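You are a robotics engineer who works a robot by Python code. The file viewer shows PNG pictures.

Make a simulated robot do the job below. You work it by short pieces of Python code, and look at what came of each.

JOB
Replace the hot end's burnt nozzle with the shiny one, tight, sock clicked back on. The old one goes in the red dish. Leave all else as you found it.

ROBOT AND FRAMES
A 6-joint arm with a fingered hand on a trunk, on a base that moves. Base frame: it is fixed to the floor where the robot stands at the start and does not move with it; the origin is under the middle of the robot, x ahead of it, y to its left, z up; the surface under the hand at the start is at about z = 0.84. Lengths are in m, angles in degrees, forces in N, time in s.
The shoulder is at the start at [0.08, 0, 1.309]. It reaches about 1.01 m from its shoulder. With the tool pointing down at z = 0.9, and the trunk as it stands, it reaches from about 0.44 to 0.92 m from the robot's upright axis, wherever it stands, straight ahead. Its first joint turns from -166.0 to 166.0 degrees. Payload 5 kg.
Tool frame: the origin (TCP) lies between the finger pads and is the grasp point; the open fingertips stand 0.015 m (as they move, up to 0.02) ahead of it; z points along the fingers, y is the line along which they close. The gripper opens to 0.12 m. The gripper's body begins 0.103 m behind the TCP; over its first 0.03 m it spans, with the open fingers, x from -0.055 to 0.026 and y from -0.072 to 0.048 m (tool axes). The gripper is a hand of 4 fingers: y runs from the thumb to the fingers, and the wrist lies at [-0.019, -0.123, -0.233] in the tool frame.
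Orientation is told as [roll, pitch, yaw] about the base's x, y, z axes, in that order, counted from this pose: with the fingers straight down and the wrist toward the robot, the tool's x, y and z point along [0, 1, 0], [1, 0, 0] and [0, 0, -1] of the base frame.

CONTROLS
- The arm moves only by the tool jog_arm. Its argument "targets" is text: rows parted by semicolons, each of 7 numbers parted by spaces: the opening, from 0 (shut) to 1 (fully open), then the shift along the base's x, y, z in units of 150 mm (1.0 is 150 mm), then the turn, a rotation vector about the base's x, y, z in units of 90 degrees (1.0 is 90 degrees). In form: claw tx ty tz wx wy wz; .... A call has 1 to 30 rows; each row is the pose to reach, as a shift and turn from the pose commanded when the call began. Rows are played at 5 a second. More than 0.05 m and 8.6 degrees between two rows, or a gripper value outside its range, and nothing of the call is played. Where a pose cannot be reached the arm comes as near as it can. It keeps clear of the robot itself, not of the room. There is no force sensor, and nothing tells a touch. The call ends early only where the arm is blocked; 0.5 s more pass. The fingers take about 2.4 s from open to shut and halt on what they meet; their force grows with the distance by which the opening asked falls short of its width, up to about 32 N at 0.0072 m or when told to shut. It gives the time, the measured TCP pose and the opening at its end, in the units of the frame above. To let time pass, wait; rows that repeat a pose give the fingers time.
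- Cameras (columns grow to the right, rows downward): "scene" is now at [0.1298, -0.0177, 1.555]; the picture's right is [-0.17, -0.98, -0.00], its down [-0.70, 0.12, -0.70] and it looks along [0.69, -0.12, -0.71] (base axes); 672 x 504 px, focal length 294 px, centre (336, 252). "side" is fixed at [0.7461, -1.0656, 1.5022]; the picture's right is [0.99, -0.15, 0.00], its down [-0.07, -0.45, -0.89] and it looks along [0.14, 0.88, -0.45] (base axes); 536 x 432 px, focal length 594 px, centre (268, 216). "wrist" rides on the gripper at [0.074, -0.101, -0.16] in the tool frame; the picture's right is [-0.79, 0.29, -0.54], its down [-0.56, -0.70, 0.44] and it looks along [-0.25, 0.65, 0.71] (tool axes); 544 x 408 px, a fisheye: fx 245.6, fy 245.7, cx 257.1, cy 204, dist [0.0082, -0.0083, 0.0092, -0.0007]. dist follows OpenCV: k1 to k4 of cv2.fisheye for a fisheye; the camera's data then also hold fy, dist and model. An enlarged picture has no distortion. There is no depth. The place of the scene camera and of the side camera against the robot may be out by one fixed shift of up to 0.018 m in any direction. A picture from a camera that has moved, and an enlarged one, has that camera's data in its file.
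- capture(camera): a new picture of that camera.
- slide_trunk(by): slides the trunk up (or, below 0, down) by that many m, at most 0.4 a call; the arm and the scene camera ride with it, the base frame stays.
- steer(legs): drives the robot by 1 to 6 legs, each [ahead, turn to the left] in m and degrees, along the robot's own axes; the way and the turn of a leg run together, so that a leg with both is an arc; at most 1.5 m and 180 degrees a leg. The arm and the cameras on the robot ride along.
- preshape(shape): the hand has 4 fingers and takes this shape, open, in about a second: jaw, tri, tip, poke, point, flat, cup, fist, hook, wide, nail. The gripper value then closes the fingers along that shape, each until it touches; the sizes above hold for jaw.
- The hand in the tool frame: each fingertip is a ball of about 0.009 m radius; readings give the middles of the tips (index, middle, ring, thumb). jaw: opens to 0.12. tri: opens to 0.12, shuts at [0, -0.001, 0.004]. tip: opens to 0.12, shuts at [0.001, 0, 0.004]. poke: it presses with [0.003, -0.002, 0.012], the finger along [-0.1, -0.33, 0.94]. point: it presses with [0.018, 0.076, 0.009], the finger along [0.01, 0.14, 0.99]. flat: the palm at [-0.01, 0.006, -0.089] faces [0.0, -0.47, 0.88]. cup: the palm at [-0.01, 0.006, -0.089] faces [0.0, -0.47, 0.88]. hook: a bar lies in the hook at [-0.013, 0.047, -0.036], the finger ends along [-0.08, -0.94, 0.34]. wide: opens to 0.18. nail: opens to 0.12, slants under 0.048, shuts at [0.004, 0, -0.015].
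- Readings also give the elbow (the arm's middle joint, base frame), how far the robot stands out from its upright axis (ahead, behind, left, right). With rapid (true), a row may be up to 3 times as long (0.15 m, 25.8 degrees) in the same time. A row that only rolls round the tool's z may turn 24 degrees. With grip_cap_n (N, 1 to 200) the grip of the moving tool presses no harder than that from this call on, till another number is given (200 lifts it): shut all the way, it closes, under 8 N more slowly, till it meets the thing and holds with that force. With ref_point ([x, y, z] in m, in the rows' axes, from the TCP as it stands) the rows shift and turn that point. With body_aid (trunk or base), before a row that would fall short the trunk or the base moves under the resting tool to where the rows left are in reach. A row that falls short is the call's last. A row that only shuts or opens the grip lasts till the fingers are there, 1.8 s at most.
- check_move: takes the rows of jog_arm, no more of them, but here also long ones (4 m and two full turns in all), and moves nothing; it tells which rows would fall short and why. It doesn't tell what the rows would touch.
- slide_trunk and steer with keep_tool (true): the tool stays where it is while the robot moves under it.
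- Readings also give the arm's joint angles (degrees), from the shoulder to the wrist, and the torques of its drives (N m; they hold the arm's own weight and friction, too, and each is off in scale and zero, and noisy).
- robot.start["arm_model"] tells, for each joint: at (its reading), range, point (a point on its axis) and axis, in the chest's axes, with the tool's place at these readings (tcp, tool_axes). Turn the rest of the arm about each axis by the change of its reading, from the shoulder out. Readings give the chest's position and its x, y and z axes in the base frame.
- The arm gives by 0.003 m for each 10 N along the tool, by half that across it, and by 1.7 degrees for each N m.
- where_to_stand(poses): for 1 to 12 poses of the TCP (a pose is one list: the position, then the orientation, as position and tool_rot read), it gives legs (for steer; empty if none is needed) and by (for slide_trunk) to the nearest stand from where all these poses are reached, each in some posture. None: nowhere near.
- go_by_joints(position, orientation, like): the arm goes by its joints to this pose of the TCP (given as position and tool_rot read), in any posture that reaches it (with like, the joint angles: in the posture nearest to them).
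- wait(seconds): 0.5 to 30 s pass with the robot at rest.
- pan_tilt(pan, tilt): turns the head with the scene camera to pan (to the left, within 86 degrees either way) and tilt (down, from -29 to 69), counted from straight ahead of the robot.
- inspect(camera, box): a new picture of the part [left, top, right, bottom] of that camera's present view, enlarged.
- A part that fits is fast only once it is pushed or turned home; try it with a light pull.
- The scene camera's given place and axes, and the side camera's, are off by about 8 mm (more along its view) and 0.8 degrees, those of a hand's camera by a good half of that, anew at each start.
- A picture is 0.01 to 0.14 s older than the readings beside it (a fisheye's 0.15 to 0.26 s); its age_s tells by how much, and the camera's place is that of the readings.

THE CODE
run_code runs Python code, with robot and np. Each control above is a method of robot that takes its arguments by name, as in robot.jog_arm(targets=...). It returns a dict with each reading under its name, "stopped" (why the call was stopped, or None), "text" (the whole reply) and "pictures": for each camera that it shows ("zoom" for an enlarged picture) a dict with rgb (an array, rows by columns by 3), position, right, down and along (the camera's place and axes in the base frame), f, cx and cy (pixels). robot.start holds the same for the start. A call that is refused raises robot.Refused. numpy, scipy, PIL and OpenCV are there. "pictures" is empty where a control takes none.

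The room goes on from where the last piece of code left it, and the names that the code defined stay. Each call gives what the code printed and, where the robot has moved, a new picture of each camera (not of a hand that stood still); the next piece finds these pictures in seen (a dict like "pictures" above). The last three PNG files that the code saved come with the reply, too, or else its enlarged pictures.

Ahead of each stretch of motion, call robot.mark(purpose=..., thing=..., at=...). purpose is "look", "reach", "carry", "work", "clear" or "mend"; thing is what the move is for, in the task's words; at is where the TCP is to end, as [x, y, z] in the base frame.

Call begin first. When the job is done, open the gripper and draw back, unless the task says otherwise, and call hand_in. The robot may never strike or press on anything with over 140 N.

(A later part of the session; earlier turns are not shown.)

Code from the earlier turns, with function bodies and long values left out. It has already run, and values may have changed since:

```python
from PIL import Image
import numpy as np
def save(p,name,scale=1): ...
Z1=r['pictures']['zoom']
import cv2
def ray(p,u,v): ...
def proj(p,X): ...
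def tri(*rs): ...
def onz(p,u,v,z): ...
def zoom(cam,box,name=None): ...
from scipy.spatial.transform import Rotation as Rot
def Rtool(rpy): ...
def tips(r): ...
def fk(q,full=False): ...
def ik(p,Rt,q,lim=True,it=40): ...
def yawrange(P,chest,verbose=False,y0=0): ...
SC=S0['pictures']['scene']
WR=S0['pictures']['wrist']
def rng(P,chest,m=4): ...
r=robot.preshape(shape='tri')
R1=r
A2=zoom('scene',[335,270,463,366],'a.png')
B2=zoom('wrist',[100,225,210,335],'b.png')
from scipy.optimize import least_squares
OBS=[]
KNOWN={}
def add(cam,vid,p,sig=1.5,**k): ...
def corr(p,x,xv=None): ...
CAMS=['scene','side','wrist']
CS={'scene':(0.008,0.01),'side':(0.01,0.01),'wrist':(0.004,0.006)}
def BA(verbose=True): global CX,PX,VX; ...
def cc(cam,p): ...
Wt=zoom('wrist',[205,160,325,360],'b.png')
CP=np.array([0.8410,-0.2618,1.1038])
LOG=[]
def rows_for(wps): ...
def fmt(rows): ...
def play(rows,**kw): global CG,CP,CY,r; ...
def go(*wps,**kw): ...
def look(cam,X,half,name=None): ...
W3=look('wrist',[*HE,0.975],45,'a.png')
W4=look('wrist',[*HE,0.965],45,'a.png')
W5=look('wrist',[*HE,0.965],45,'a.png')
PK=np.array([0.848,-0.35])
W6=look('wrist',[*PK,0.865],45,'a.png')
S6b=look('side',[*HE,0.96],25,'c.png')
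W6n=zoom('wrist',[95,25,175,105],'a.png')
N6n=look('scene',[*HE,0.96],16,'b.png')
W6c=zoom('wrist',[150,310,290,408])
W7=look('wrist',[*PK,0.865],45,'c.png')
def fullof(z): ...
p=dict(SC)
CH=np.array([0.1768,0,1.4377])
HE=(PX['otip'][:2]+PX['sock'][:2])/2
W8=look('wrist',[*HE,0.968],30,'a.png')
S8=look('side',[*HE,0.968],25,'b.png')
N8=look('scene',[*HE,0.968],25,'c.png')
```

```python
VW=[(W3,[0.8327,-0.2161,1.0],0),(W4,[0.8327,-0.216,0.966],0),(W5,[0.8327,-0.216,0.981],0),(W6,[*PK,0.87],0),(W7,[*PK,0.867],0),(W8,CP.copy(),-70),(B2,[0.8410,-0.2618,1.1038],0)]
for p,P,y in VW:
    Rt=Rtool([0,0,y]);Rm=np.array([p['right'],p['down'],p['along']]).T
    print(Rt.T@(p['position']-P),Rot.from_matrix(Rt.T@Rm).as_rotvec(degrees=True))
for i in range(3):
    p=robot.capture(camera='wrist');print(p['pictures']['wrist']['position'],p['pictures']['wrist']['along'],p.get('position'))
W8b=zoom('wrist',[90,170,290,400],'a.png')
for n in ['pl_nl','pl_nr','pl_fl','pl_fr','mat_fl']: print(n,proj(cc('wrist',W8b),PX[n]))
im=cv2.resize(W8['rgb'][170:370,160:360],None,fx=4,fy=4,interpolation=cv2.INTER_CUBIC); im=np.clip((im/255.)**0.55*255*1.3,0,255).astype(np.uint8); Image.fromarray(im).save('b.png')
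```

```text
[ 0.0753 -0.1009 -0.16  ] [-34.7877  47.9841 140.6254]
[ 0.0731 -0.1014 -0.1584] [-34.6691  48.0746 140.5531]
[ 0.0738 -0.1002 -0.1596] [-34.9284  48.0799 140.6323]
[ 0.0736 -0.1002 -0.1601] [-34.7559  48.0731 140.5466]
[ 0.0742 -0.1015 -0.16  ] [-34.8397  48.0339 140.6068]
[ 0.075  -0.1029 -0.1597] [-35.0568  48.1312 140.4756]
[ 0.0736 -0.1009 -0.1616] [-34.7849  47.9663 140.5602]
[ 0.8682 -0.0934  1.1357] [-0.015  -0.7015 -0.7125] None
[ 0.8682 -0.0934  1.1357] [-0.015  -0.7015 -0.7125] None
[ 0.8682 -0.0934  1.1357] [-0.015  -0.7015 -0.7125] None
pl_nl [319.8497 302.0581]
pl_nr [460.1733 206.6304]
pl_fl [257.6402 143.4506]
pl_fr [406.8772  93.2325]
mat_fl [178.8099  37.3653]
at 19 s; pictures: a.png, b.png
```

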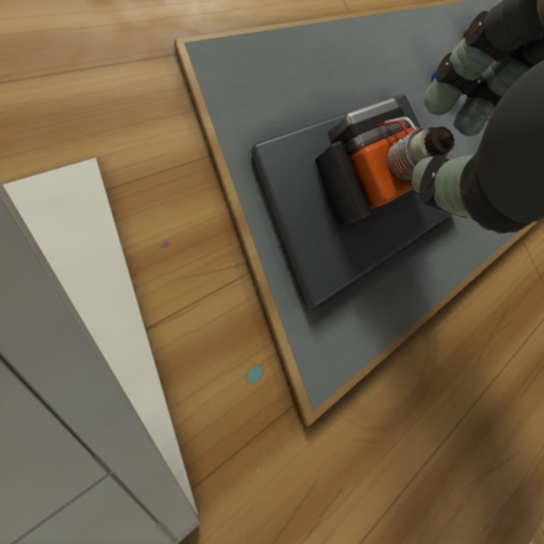

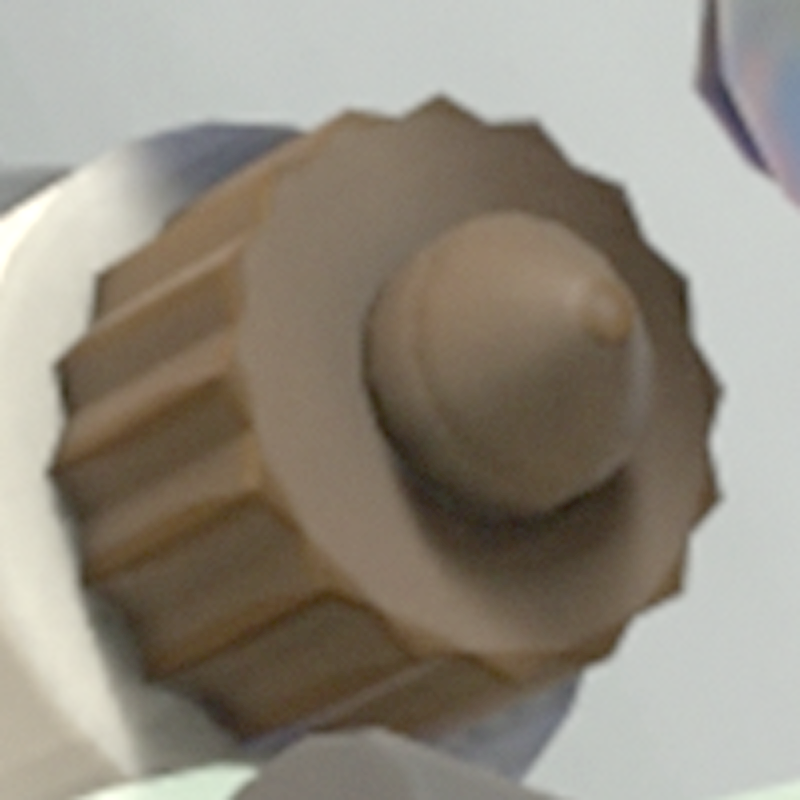

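```python
RM=Rot.from_rotvec(np.mean([Rot.from_matrix(Rtool([-0.1,0,y]).T@np.array([p['right'],p['down'],p['along']]).T).as_rotvec() for p,P,y in VW],0)).as_matrix()
PM=np.array([0.074,-0.101,-0.16])
def toolcam(z):
    p=dict(z);p.update(position=PM,right=RM[:,0],down=RM[:,1],along=RM[:,2]);return p
OBS[:]=[o for o in OBS if not(o[0]=='wrist' and o[3]=='u1')]
KNOWN.update(k1=np.array([-0.0109,0.0363,0.0049]),k2=np.array([0.0121,0.0207,0.0052]),k3=np.array([-0.0114,0.0213,0.0057]),k4=np.array([0.0111,0.0269,0.0055]),k5=np.array([-0.0108,0.027,0.005]),k6=np.array([0.0102,0.0679,0.0037]),k7=np.array([-0.0106,0.0688,0.0052]))
add('wrist','T',toolcam(W3),k1=(447,72),sig=5)
add('wrist','T',toolcam(W8),k2=(255,55),k3=(420,168),sig=8)
add('wrist','T',toolcam(W7),k4=(252,93),k5=(361,166),sig=6)
add('wrist','T',toolcam(Wt),k6=(275,81),k7=(314,112),sig=2.5)
add('wrist',8,W8,otip=(311.3,247),sig=2); add('wrist',8,W8b,pl_nl=(312,309),pl_fl=(254,146),mat_fl=(176,40),sig=1.3)
add('scene',8,N8,otip=(344,226),sig=3)
add('wrist',4,W4,sock=(308,239),sig=4)
def BA(verbose=True):
    global CX,PX,VX
    names=sorted({o[3] for o in OBS if o[3] not in KNOWN}); views=sorted({(o[0],o[1]) for o in OBS if o[0]!='side' and o[1]!='T'})
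    X0=[tri(*[ray(o[2],o[4],o[5]) for o in OBS if o[3]==n])[0] for n in names]
    x0=np.r_[np.zeros(18+6*len(views)),np.ravel(X0)]
    def un(x):
        return ({c:x[6*i:6*i+6] for i,c in enumerate(CAMS)},{v:x[18+6*i:24+6*i] for i,v in enumerate(views)},dict(zip(names,x[18+6*len(views):].reshape(-1,3)),**KNOWN))
    def res(x):
        cx,vx,px=un(x);out=[];cache={}
        for c,vid,p,n,u,v,s in OBS:
            if id(p) not in cache: cache[id(p)]=corr(p,cx[c],vx.get((c,vid)))
            out+=list((proj(cache[id(p)],px[n])-[u,v])/s)
        for c in CAMS: out+=list(cx[c][:3]/CS[c][0])+list(cx[c][3:]/CS[c][1])
        for v in views: out+=list(vx[v][:3]/(0.0007 if v[0]=='wrist' else 0.0004))+list(vx[v][3:]/(0.0015 if v[0]=='wrist' else 0.0005))
        out+=list((px['sock'][:2]-px['otip'][:2])/0.0002)
        return np.array(out)
    s=least_squares(res,x0,x_scale=0.001,loss='soft_l1',f_scale=2)
    CX,VX,PX=un(s.x)
    cov=np.linalg.inv(s.jac.T@s.jac);sd=np.sqrt(np.diag(cov))[18+6*len(views):].reshape(-1,3)
    if verbose:
        print('rms',np.sqrt(np.mean(s.fun**2)))
        for c in CAMS: print(c,CX[c])
        for n,e in zip(names,sd): print(n,PX[n],e)
        for i,o in enumerate(OBS):
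            if np.abs(s.fun[2*i:2*i+2]).max()>1.5: print('  bad',o[0],o[1],o[3],s.fun[2*i:2*i+2]*o[6])
BA()
def intool(z,u,v,zt): return onz(cc('wrist',toolcam(z)),u,v,zt)
print('tip in tool',intool(W8,311.3,247,0.976-PX['otip'][2]),'sock',intool(W3,266,254,1.0-PX['sock'][2]),intool(W4,308,239,0.966-PX['sock'][2]),intool(W5,373,200,0.966-PX['sock'][2]),intool(W6,331,220,0.966-PX['sock'][2]),intool(W7,300,238,0.966-PX['sock'][2]))
print({k:v for k,v in VX.items() if k[0]=='wrist'})
```

```text
rms 0.47061174429170494
scene [-0.003   0.0033  0.0041  0.0027  0.0033  0.0094]
side [-0.001   0.0011  0.0039  0.006   0.0018 -0.0052]
wrist [ 0.0011  0.0005 -0.0033  0.0014 -0.0115 -0.0017]
blk_fl [ 0.7734 -0.3229  0.8651] [0.0006 0.0007 0.001 ]
blk_fr [ 0.746  -0.4083  0.8651] [0.0007 0.0008 0.001 ]
blk_nl [ 0.745  -0.3136  0.8644] [0.0006 0.0007 0.001 ]
blk_nr [ 0.718  -0.3995  0.8646] [0.0007 0.0009 0.0011]
card [ 0.9128 -0.0939  1.1083] [0.0025 0.0011 0.0016]
hole [ 0.738  -0.385   0.8649] [0.0007 0.0008 0.001 ]
mat_fl [ 1.0012 -0.1807  0.849 ] [0.002  0.001  0.0026]
new [ 0.7531 -0.3368  0.8782] [0.0006 0.0007 0.0009]
otip [ 0.8336 -0.2155  0.9781] [0.0004 0.0005 0.0006]
pl_fl [ 0.9046 -0.1709  0.8634] [0.0008 0.0007 0.0013]
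pl_fr [ 0.8656 -0.2925  0.8644] [0.0009 0.0008 0.0013]
pl_nl [ 0.8016 -0.1388  0.864 ] [0.0008 0.0007 0.0012]
pl_nr [ 0.7636 -0.2593  0.8648] [0.0007 0.0007 0.0012]
sock [ 0.8336 -0.2156  0.9749] [0.0005 0.0005 0.0006]
  bad wrist 3 pl_nl [-1.9223 -0.5747]
  bad wrist 1 card [-0.3919 -1.6317]
  bad wrist 8 pl_nl [ 2.0091 -2.4944]
tip in tool [ 0.0016 -0.0001 -0.0021] sock [0.     0.0008 0.0251] [-0.0001  0.0019 -0.0089] [ 0.0003  0.002  -0.0089] [ 0.0001  0.0019 -0.0089] [ 0.0017 -0.0001 -0.0089]
{('wrist', 1): array([-0.0006,  0.0002,  0.0001,  0.0001,  0.001 ,  0.0006]), ('wrist', 2): array([ 0.0002,  0.0003,  0.    ,  0.0005, -0.0007,  0.0002]), ('wrist', 3): array([-0.    , -0.0003,  0.0003, -0.0004,  0.0002,  0.0001]), ('wrist', 4): array([ 0.0002,  0.0003,  0.    ,  0.0002, -0.0002,  0.0002]), ('wrist', 6): array([-0.0001,  0.0004, -0.0004,  0.0007,  0.0004, -0.0006]), ('wrist', 8): array([-0.0003, -0.0012,  0.0003, -0.0014,  0.    ,  0.0003])}
at 19 s; pictures: none, as the robot has not moved
```

```python
HE=np.array([0.8339,-0.2155])
go(([*HE,0.973],-70,0.17,1),(None,None,0.0,1),grip_cap_n=200)
W9=look('wrist',[*HE,0.968],30,'a.png');S9=look('side',[*HE,0.968],25,'b.png');N9=look('scene',[*HE,0.968],25,'c.png')
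print(proj(cc('wrist',toolcam(W9)),[0,0,0.973-0.9781]))
```

```text
t 20.5 cmd [ 0.8339 -0.2155  0.973 ] -70.0 0.0 | read [0.834, -0.2174, 0.9733] [-0.3, -0.1, -70.0] w 0.0047 d [ 0.0001 -0.0019  0.0003]
   tips [[0.0108, 0.0099, 0.0052], [-0.0115, 0.0088, 0.0054], [-0.0002, -0.0137, 0.0031]] tq [-0.34, 20.73, 0.04, 9.87, -0.75, 1.07, 0.18] q [11.6, 25.1, 0.0, 91.8, -31.2, -94.7, 49.5] chest [0.1767, 0.0, 1.4377]
[332.0788 244.7562]
at 20 s; pictures: scene, wrist, side, a.png, b.png, c.png
```

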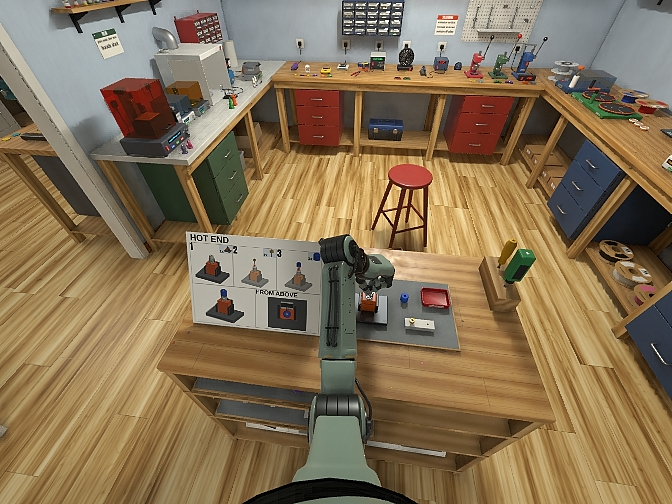

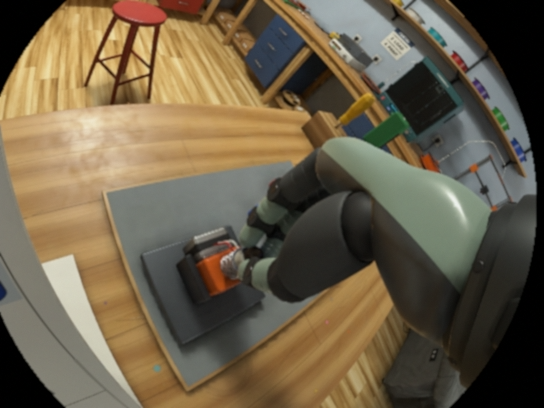

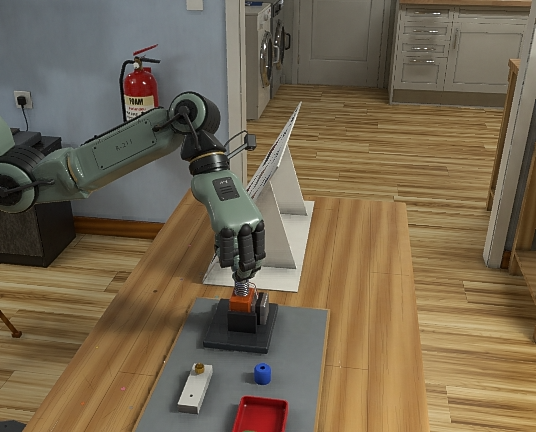

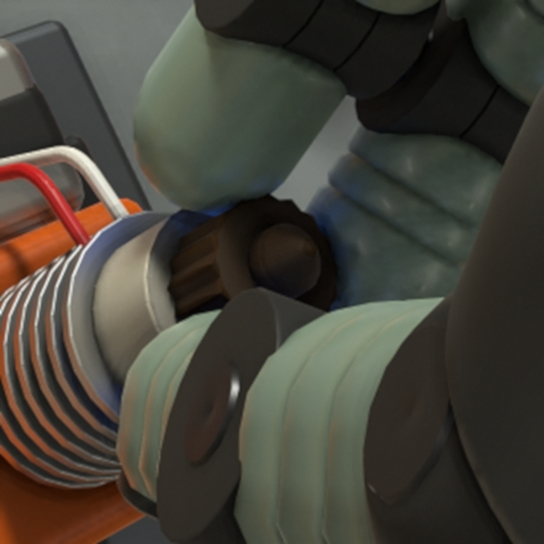

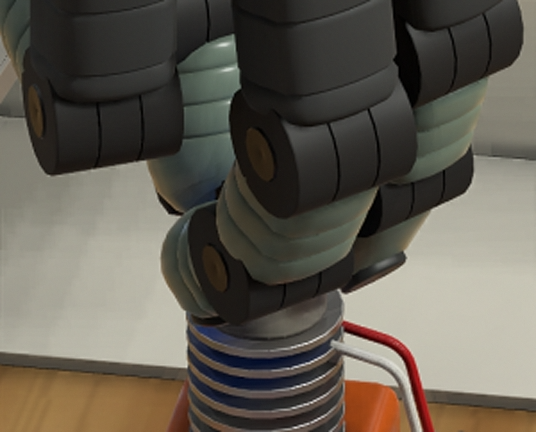

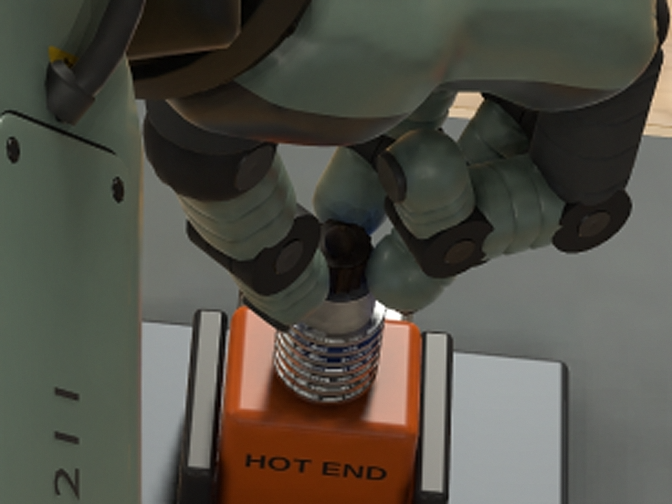

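```python
def bright(p,name,box=None,k=1,g=0.55):
    im=p['rgb'] if box is None else p['rgb'][box[1]:box[3],box[0]:box[2]]
    im=cv2.resize(im,None,fx=k,fy=k,interpolation=cv2.INTER_CUBIC); im=np.clip((im/255.)**g*255*1.25,0,255).astype(np.uint8)
    if name: Image.fromarray(im).save(name)
    return im
WB=[228,224,288,284]
def wz(): return zoom('wrist',WB)
def pair(ps,name,box=(120,130,400,400),k=2,g=0.55): Image.fromarray(np.hstack([bright(p,None,box,k,g) for p in ps])).save(name)
Wa=wz()
robot.mark(purpose='work',thing='burnt nozzle',at=[*HE,0.973])
go((None,-55,None,3),(None,-35,None,2))
Wb=wz();pair([Wa,Wb],'a.png');S10=look('side',[*HE,0.968],25,'b.png');N10=look('scene',[*HE,0.968],25,'c.png')
```

```text
t 22.0 cmd [ 0.8339 -0.2155  0.973 ] -35.0 0.0 | read [0.8308, -0.2153, 0.974] [0.0, 0.3, -35.1] w 0.0003 d [-0.0031  0.0002  0.001 ]
   tips [[0.013, 0.0026, 0.0035], [-0.0123, -0.0041, -0.0021], [0.0021, -0.0025, 0.0007]] tq [-0.68, 20.69, -0.74, 9.5, 0.64, 2.48, 0.34] q [19.0, 20.4, 0.0, 99.6, -9.6, -84.4, 13.9] chest [0.1741, -0.0006, 1.4389]
at 22 s; pictures: scene, wrist, side, a.png, b.png, c.png
```

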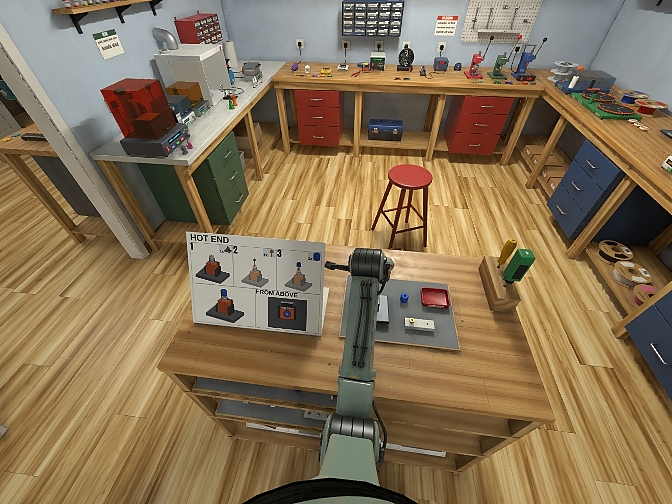

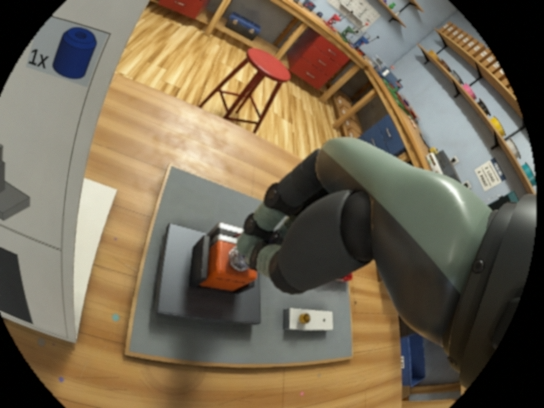

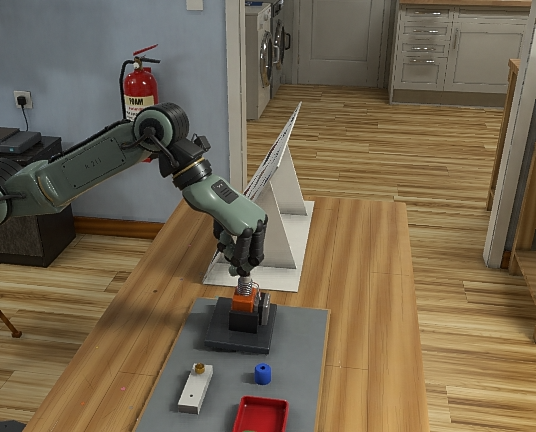

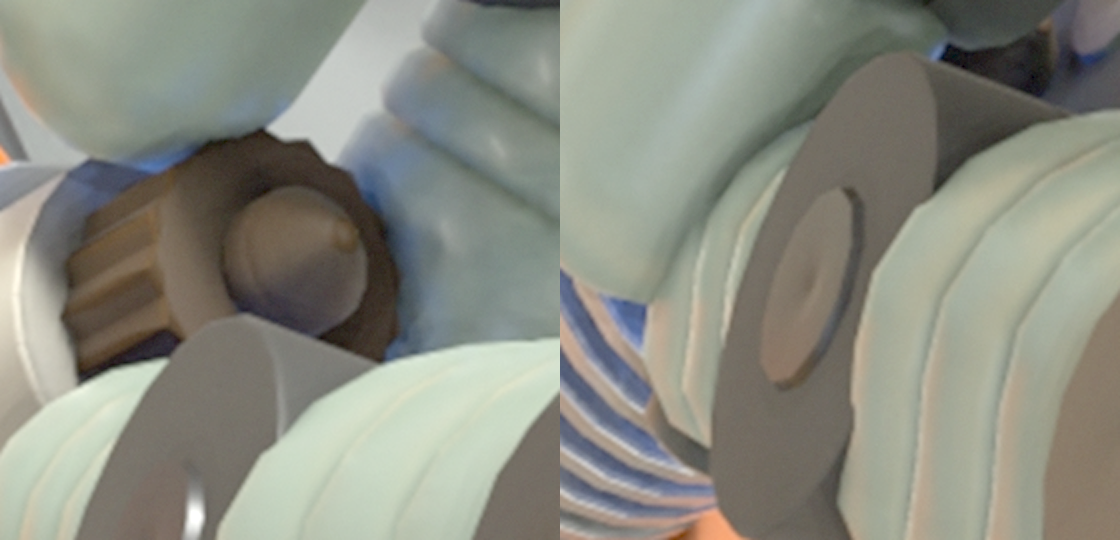

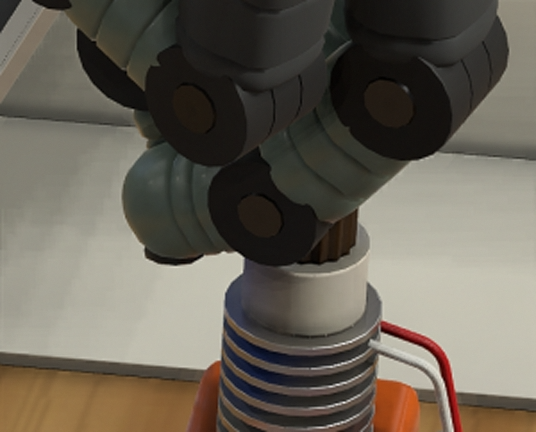

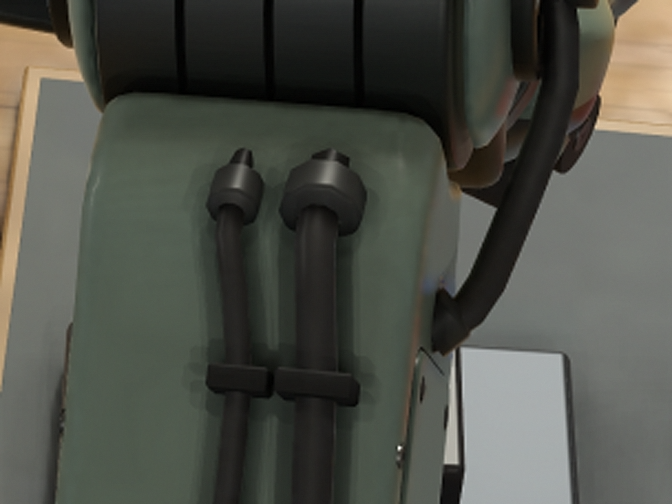

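```python
Zb=zoom('side',[195,255,295,360],'a.png')
Image.fromarray(np.hstack([Z1['rgb'],Zb['rgb']])).save('a.png')
Wc=zoom('wrist',[150,190,310,340],'b.png')
Sx=zoom('side',[215,230,275,295]);bright(Sx,'c.png',None,2,0.7)
print(r['text'])
```

```text
time_s: 22.0
position: [0.8308, -0.2153, 0.974]
tool_rot: [0.0, 0.3, -35.1]
width: 0.0003
shape: tri
fingertips: [[0.013, 0.0026, 0.0035], [-0.0123, -0.0041, -0.0021], [-0.0331, -0.0042, -0.0777], [0.0021, -0.0025, 0.0007]]
joint angles: [19.0, 20.4, 0.0, 99.6, -9.6, -84.4, 13.9]
joint torques: [-0.68, 20.69, -0.74, 9.5, 0.64, 2.48, 0.34]
elbow: [0.4274, -0.0563, 1.0686]
joints allow a turn about the tool's z of: [80.0, -140.0]
trunk travel left (down, up): [-0.718, 0.122]
robot x, y, heading: [0.1739, 0.0013, -0.0]
stands out: [0.707, 0.296, 0.338, 0.338]
chest position: [0.1741, -0.0006, 1.4389]
chest axes: [[1.0, -0.0006, 0.0013], [0.0006, 1.0, 0.0001], [-0.0013, -0.0001, 1.0]]
head pan, tilt: [-10.0, 45.2]
at 22 s; pictures: a.png, b.png, c.png
```

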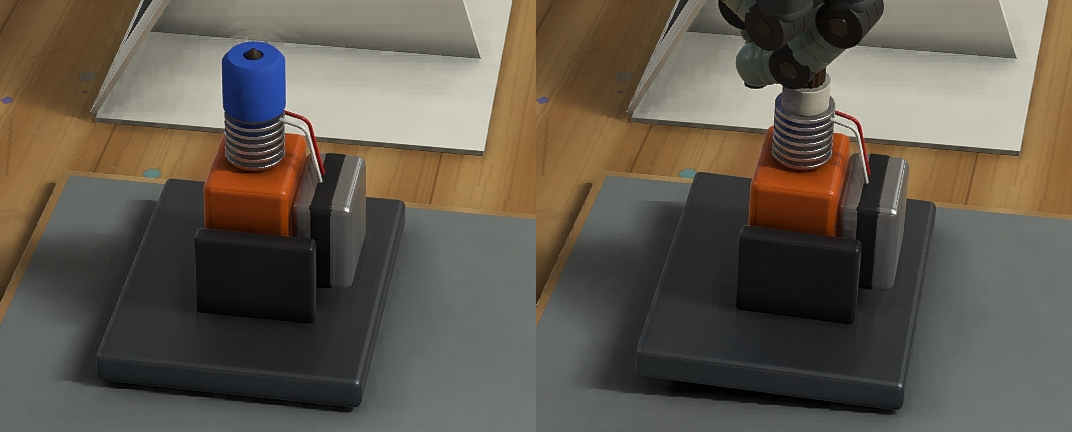

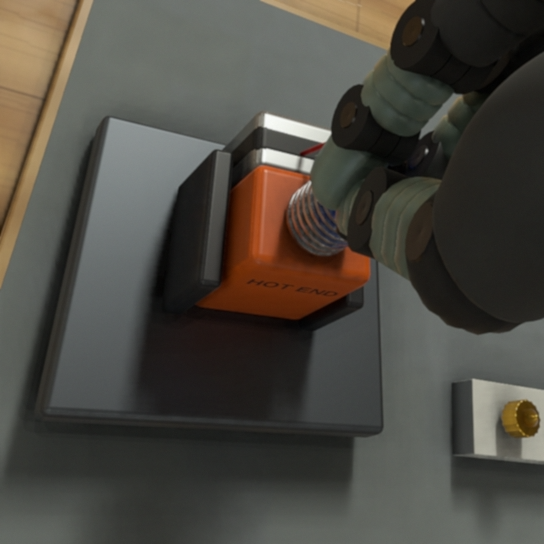

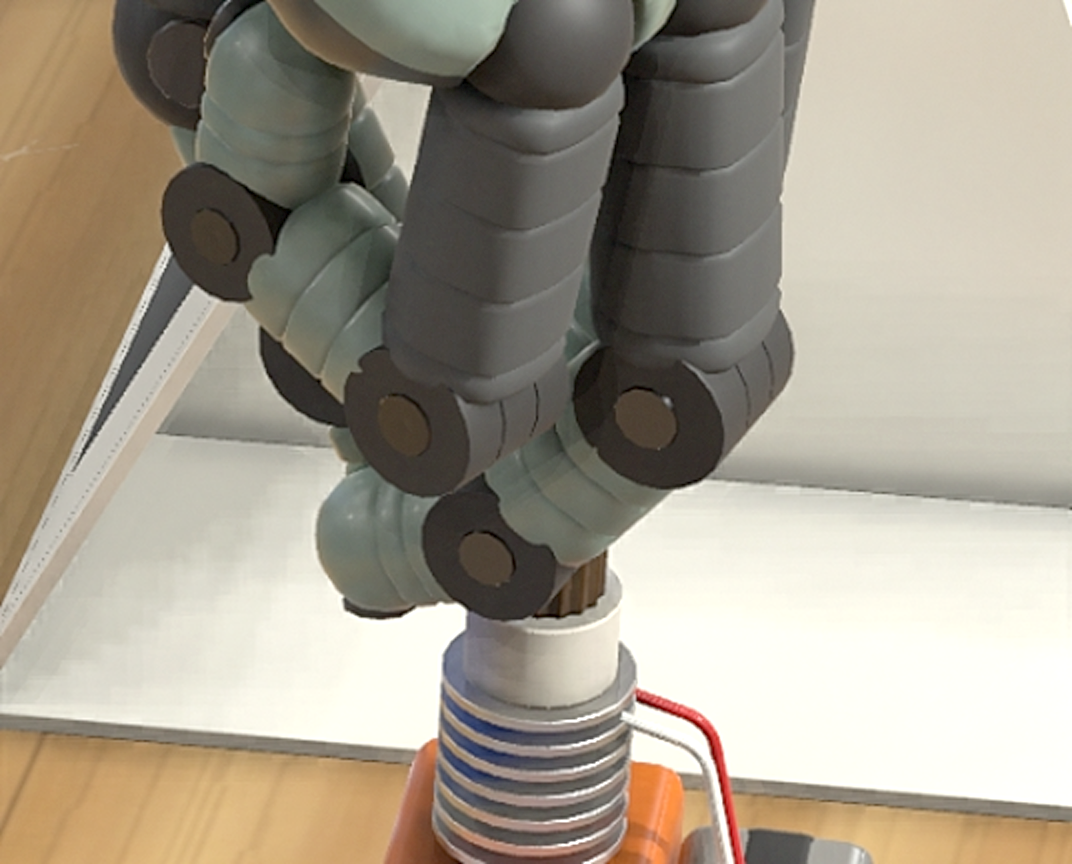

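```python
robot.mark(purpose='mend',thing='burnt nozzle',at=[0.8255,-0.212,0.973])
d=np.array([0.92,-0.39])
go(([*(HE-0.009*d),0.973],None,None,4))
Zb=zoom('side',[195,255,295,360])
Image.fromarray(np.hstack([Z1['rgb'],Zb['rgb']])).save('a.png')
Sx=zoom('side',[215,230,275,295]);bright(Sx,'c.png',None,2,0.7)
```

```text
t 23.3 cmd [ 0.8256 -0.212   0.973 ] -35.0 0.0 | read [0.8241, -0.2102, 0.9719] [0.1, 0.3, -35.1] w 0.0003 d [-0.0015  0.0018 -0.0011]
   tips [[0.0126, -0.0006, 0.0032], [-0.0122, -0.0049, -0.0007], [0.0006, 0.0002, 0.0005]] tq [1.42, 22.11, -0.38, 11.17, -0.45, 2.96, 0.16] q [18.9, 19.3, 0.0, 101.1, -9.5, -84.9, 13.9] chest [0.1749, 0.0004, 1.4376]
at 23 s; pictures: scene, wrist, side, a.png, c.png
```

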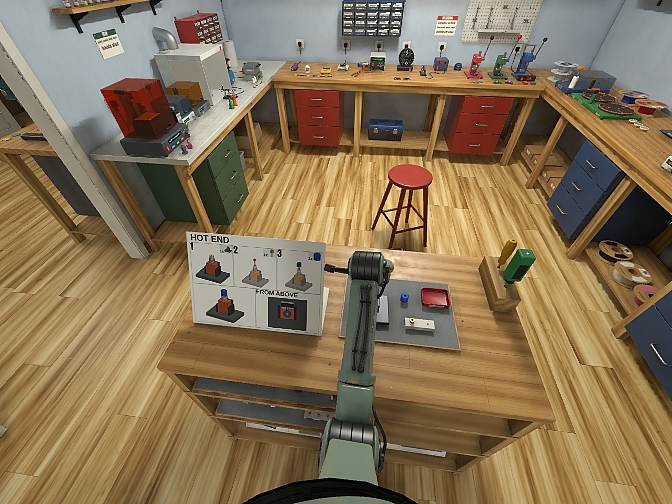

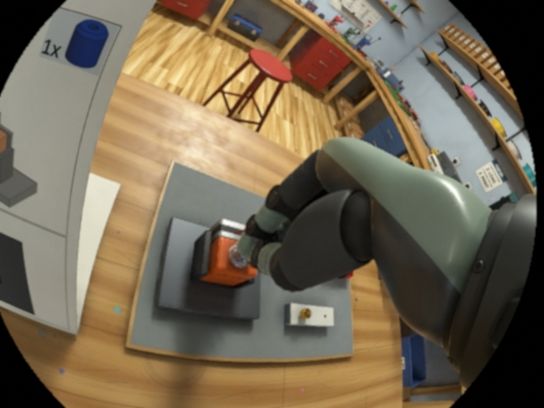

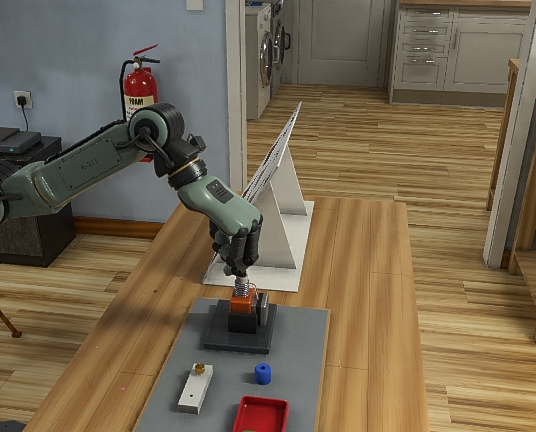

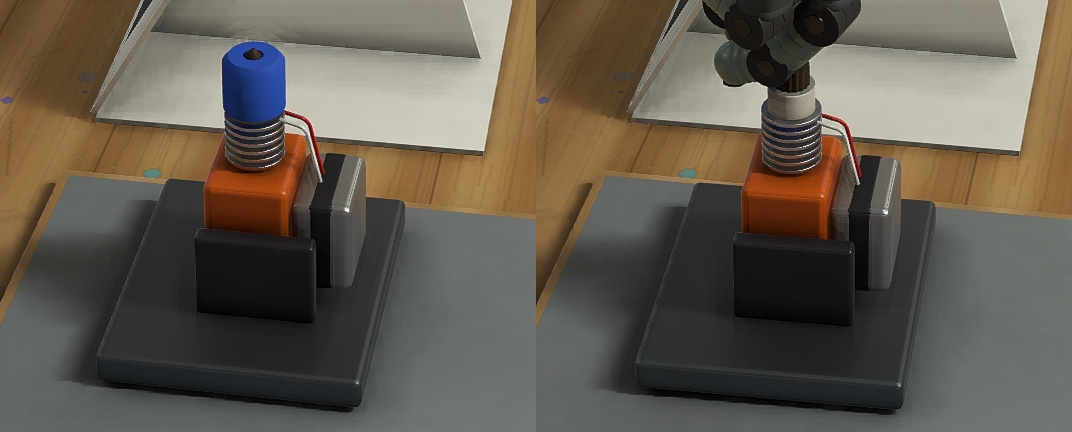

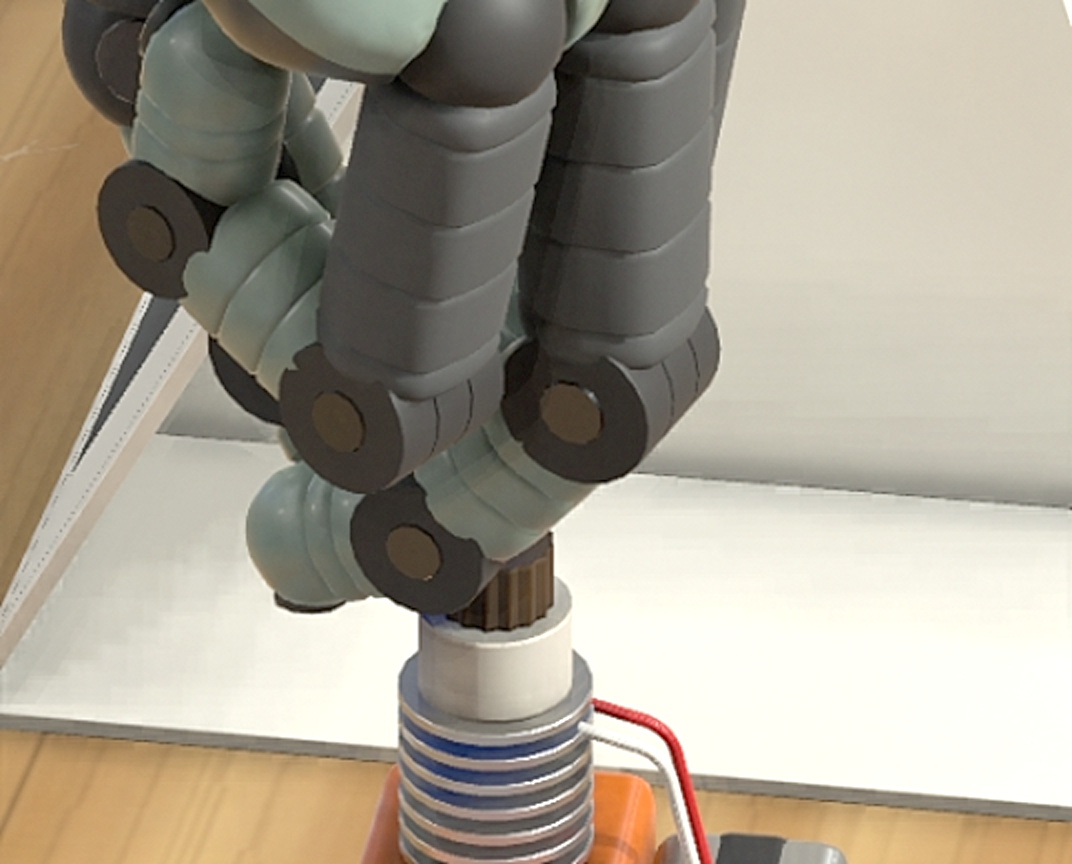

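```python
P1=CP[:2].copy()
go(([*P1,0.979],None,None,3),([*P1,0.995],None,None,3))
Zb=zoom('side',[195,255,295,360])
Image.fromarray(np.hstack([Z1['rgb'],Zb['rgb']])).save('a.png')
S11=look('side',[*HE,0.96],25,'b.png')
```

```text
t 25.0 cmd [ 0.8256 -0.212   0.995 ] -35.0 0.0 | read [0.8258, -0.2127, 0.9957] [0.1, 0.2, -35.1] w 0.0003 d [ 0.0002 -0.0007  0.0007]
   tips [[0.0084, 0.0029, 0.0037], [-0.0129, -0.0093, -0.0042], [-0.0022, 0.0064, -0.0024]] tq [0.81, 19.23, -0.09, 9.98, -0.34, 1.15, 0.19] q [19.0, 20.8, 0.0, 103.0, -9.5, -88.1, 13.4] chest [0.1767, -0.0003, 1.4382]
at 25 s; pictures: scene, wrist, side, a.png, b.png
```

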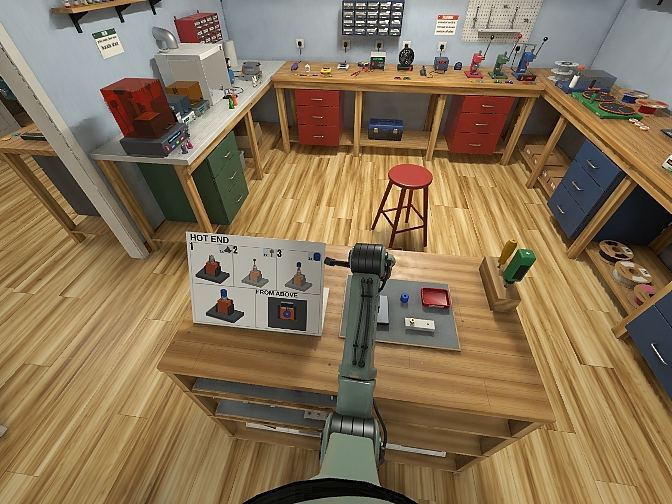

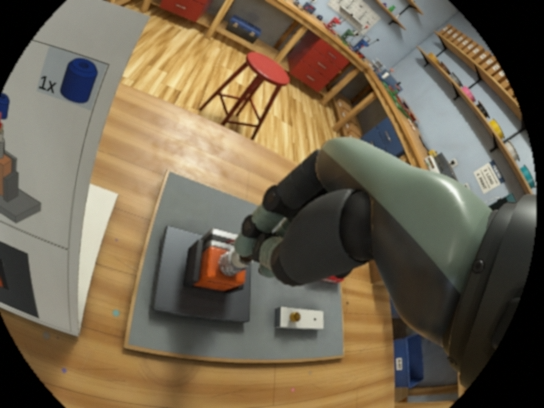

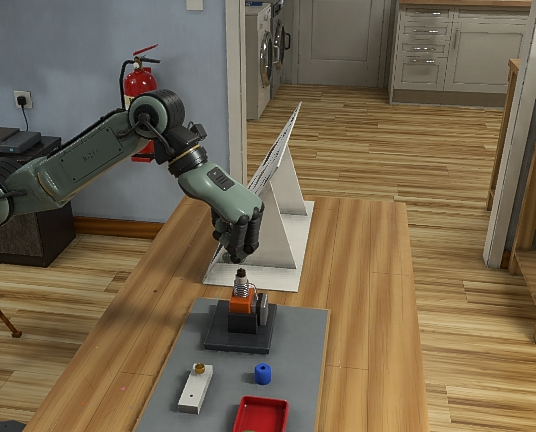

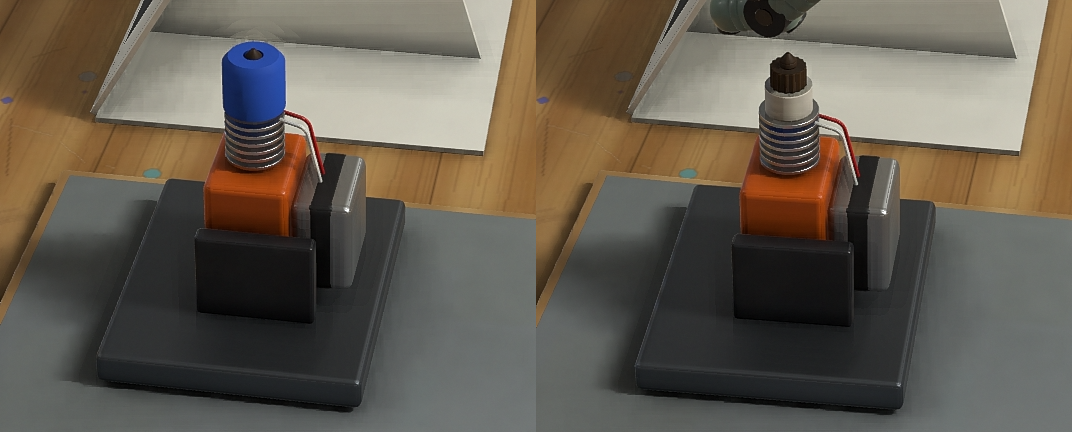

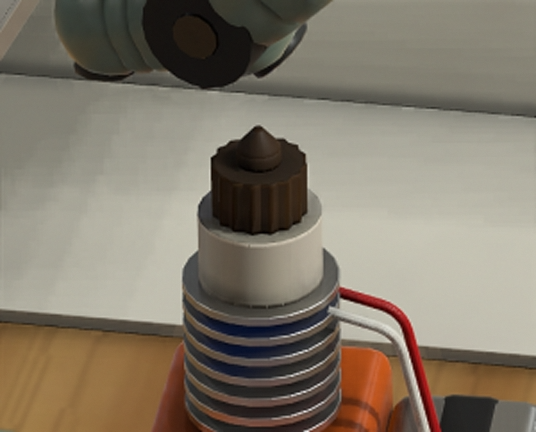

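```python
go(([0.832,-0.217,1.006],-70,0.2,5))
r=robot.preshape(shape='tip'); print(r['text']); CG=1.0
W12=look('wrist',[*HE,0.968],30,'a.png');S12=look('side',[*HE,0.96],25,'b.png');N12=look('scene',[*HE,0.968],16,'c.png')
```

```text
t 26.5 cmd [ 0.832 -0.217  1.006] -70.0 0.2 | read [0.8337, -0.2172, 1.006] [0.0, 0.0, -70.0] w 0.0174 d [ 0.0017 -0.0002  0.    ]
   tips [[0.012, 0.0195, 0.0052], [-0.0116, 0.0143, 0.0036], [-0.0004, -0.0195, 0.0026]] tq [0.13, 22.01, -0.64, 11.38, -1.01, 1.2, 0.24] q [11.8, 26.8, 0.0, 95.1, -31.2, -98.6, 47.0] chest [0.1767, -0.0003, 1.4382]
time_s: 27.5
position: [0.8334, -0.2171, 1.0059]
tool_rot: [-0.1, 0.0, -69.9]
width: 0.1136
shape: tip
fingertips: [[0.0012, 0.066, 0.0033], [-0.0125, -0.0049, -0.0497], [-0.0331, -0.0083, -0.0648], [-0.0003, -0.0686, 0.0033]]
joint angles: [11.8, 26.8, 0.0, 95.1, -31.2, -98.6, 46.8]
joint torques: [-0.09, 20.93, -0.8, 10.17, -0.94, 0.94, 0.13]
elbow: [0.4679, -0.045, 1.0871]
trunk travel left (down, up): [-0.718, 0.122]
robot x, y, heading: [0.174, 0.0013, -0.0]
stands out: [0.703, 0.296, 0.338, 0.338]
chest position: [0.1765, -0.0001, 1.4382]
chest axes: [[1.0, 0.0, -0.0001], [0.0, 1.0, 0.0], [0.0001, 0.0, 1.0]]
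head pan, tilt: [-10.0, 45.2]
at 28 s; pictures: scene, wrist, side, a.png, b.png, c.png
```

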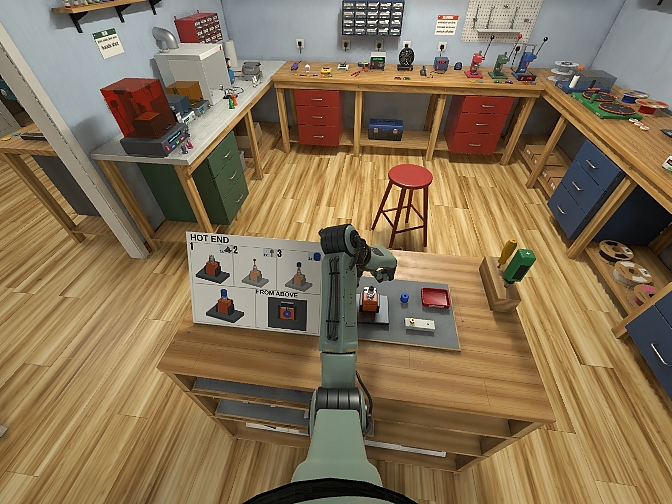

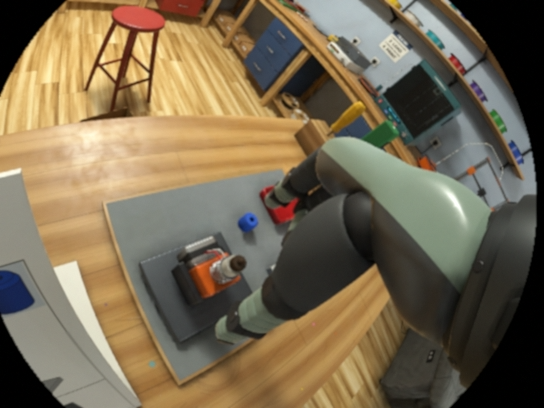

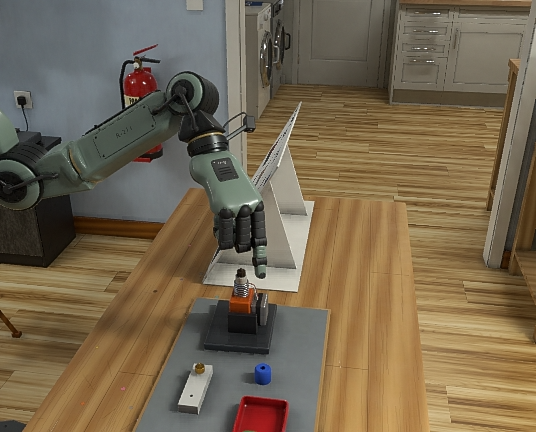

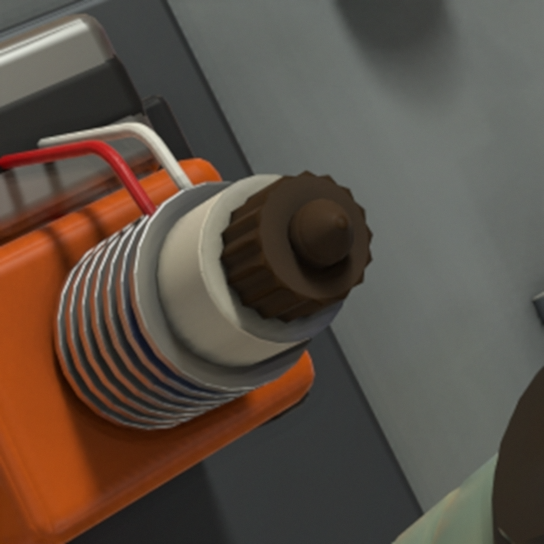

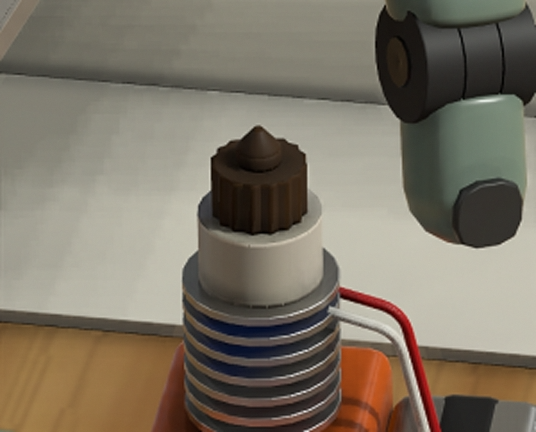

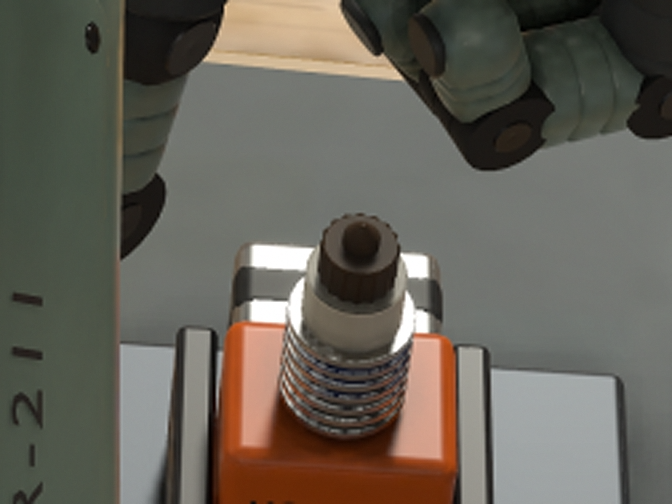

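```python
ZT=0.9781
print('side old/new',onz(cc('side',S6b),262,115,ZT),onz(cc('side',S12),259,125.5,ZT))
print('scene old/new',onz(cc('scene',N6n),344,186,ZT),onz(cc('scene',N12),361,222,ZT))
bright(W12,'a.png',(200,150,400,350),4)
def overlay(p,C,Rr=0.0075,H=0.0085,ph=0,name='b.png',box=(200,150,400,350),k=4,n=16,tipH=0.007,sgn=-1):
    # p: camera in some frame; C: head top centre; sgn: +1 if up is +z in this frame
    im=bright(p,None,box,k).copy()
    def pt(X): u=proj(p,X); return (int(round((u[0]+0.5-box[0])*k)),int(round((u[1]+0.5-box[1])*k)))
    for i in range(n):
        a=np.radians(ph+i*360/n);o=np.array([np.cos(a),np.sin(a),0])*Rr
        cv2.circle(im,pt(C+o),3,(255,0,0),-1);cv2.circle(im,pt(C+o-sgn*np.array([0,0,H])),2,(0,160,255),-1)
    cv2.circle(im,pt(C+sgn*np.array([0,0,tipH])),3,(0,255,0),-1);cv2.circle(im,pt(C),3,(255,255,0),-1)
    if name: Image.fromarray(im).save(name)
    return im
t=intool(W12,341,221,1.006-ZT);print('tool',t,CP+Rtool([0,0,-70])@t)
overlay(cc('wrist',toolcam(W12)),t+[0,0,0.007])
```

```text
side old/new [ 0.8336 -0.2156  0.9781] [ 0.8328 -0.2186  0.9781]
scene old/new [ 0.8342 -0.2159  0.9781] [ 0.8327 -0.2184  0.9781]
tool [0.0007 0.0013 0.0279] [ 0.8331 -0.2179  0.9781]
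at 28 s; pictures: a.png, b.png
```

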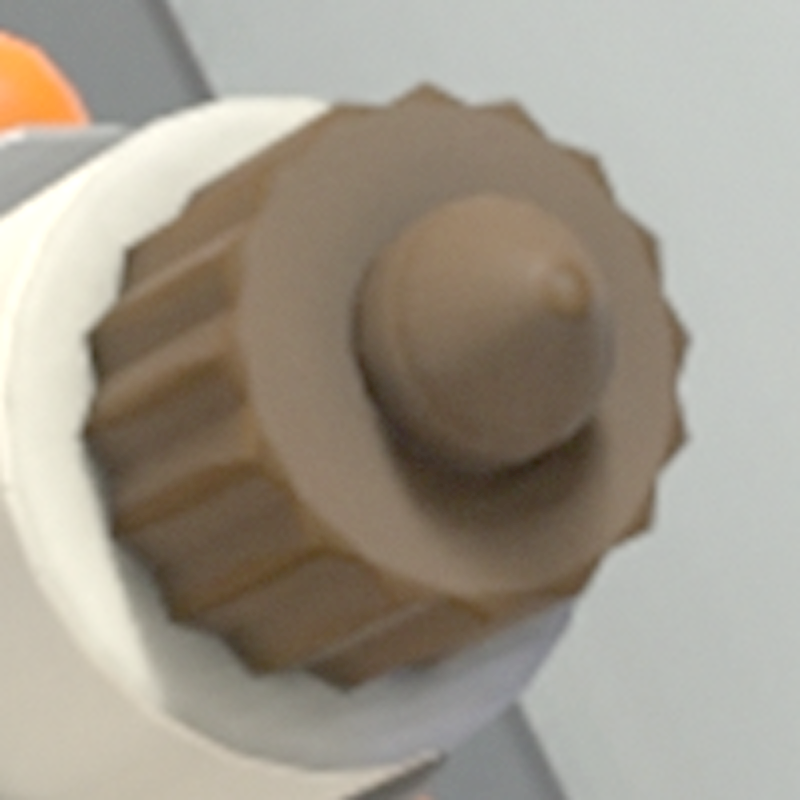

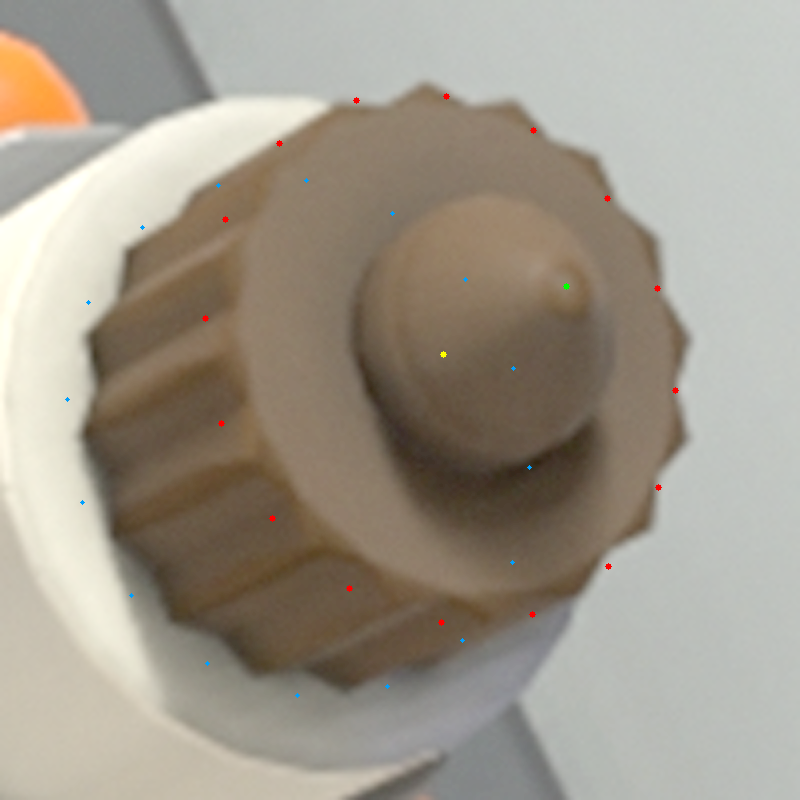

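```python
def fithead(z,top,bot,org,k=4,zt=None,Rr=None,H=None,tip=None):
    p=cc('wrist',toolcam(z));f=lambda a:np.array(a,float).reshape(-1,2)/k+np.array(org)-0.5
    top=f(top);bot=f(bot)
    def res(x):
        C=np.array([x[0],x[1],zt if zt is not None else x[2]]);R_=Rr or x[3];H_=H or x[4];out=[]
        for pts,dz in ((top,0),(bot,H_)):
            M=np.array([proj(p,C+[R_*np.cos(a),R_*np.sin(a),dz]) for a in np.radians(x[5]+22.5*np.arange(16))])
            for q in pts: out+=list(M[np.argmin(np.linalg.norm(M-q,axis=1))]-q)
        return np.array(out)
    c0=onz(p,*top.mean(0),zt or 0)
    best=None
    for ph in (0,7,14):
        for dx in ((0,0),(0.003,0),(0,-0.003),(0.003,-0.003)):
            s=least_squares(res,[c0[0]+dx[0],c0[1]+dx[1],zt or 0,0.0075,0.008,ph],x_scale=[.001]*5+[5])
            if best is None or s.cost<best.cost: best=s
    x=best.x;x[5]%=22.5;print('head',x,'rms',np.sqrt(np.mean(best.fun**2)));return x
fithead(W12,[(340,102),(428,83),(517,101),(597,157),(657,242),(690,340),(688,437),(650,528),(578,592)],[(127,250),(87,340),(83,432),(111,530),(173,617),(255,673),(346,690)],(200,150),zt=1.006-0.972)
fithead(W8,[(350,112),(442,97),(538,120),(625,185),(688,280),(722,390),(720,500),(682,595),(612,660)],[(98,276),(57,366),(51,470),(83,582),(147,680)],(160,170),zt=0.976-0.972)
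Image.fromarray(np.hstack([bright(S6b,None,(180,100,350,250),4),bright(S12,None,(177,110,347,260),4)])).save('a.png')
```

```text
head [ 0.0007  0.0013 -5.942   0.0075  0.0088 13.4619] rms 0.5384995174078953
head [ 0.0015 -0.0001  0.0648  0.0075  0.0088 15.4341] rms 0.45174622675194703
at 28 s; pictures: a.png
```

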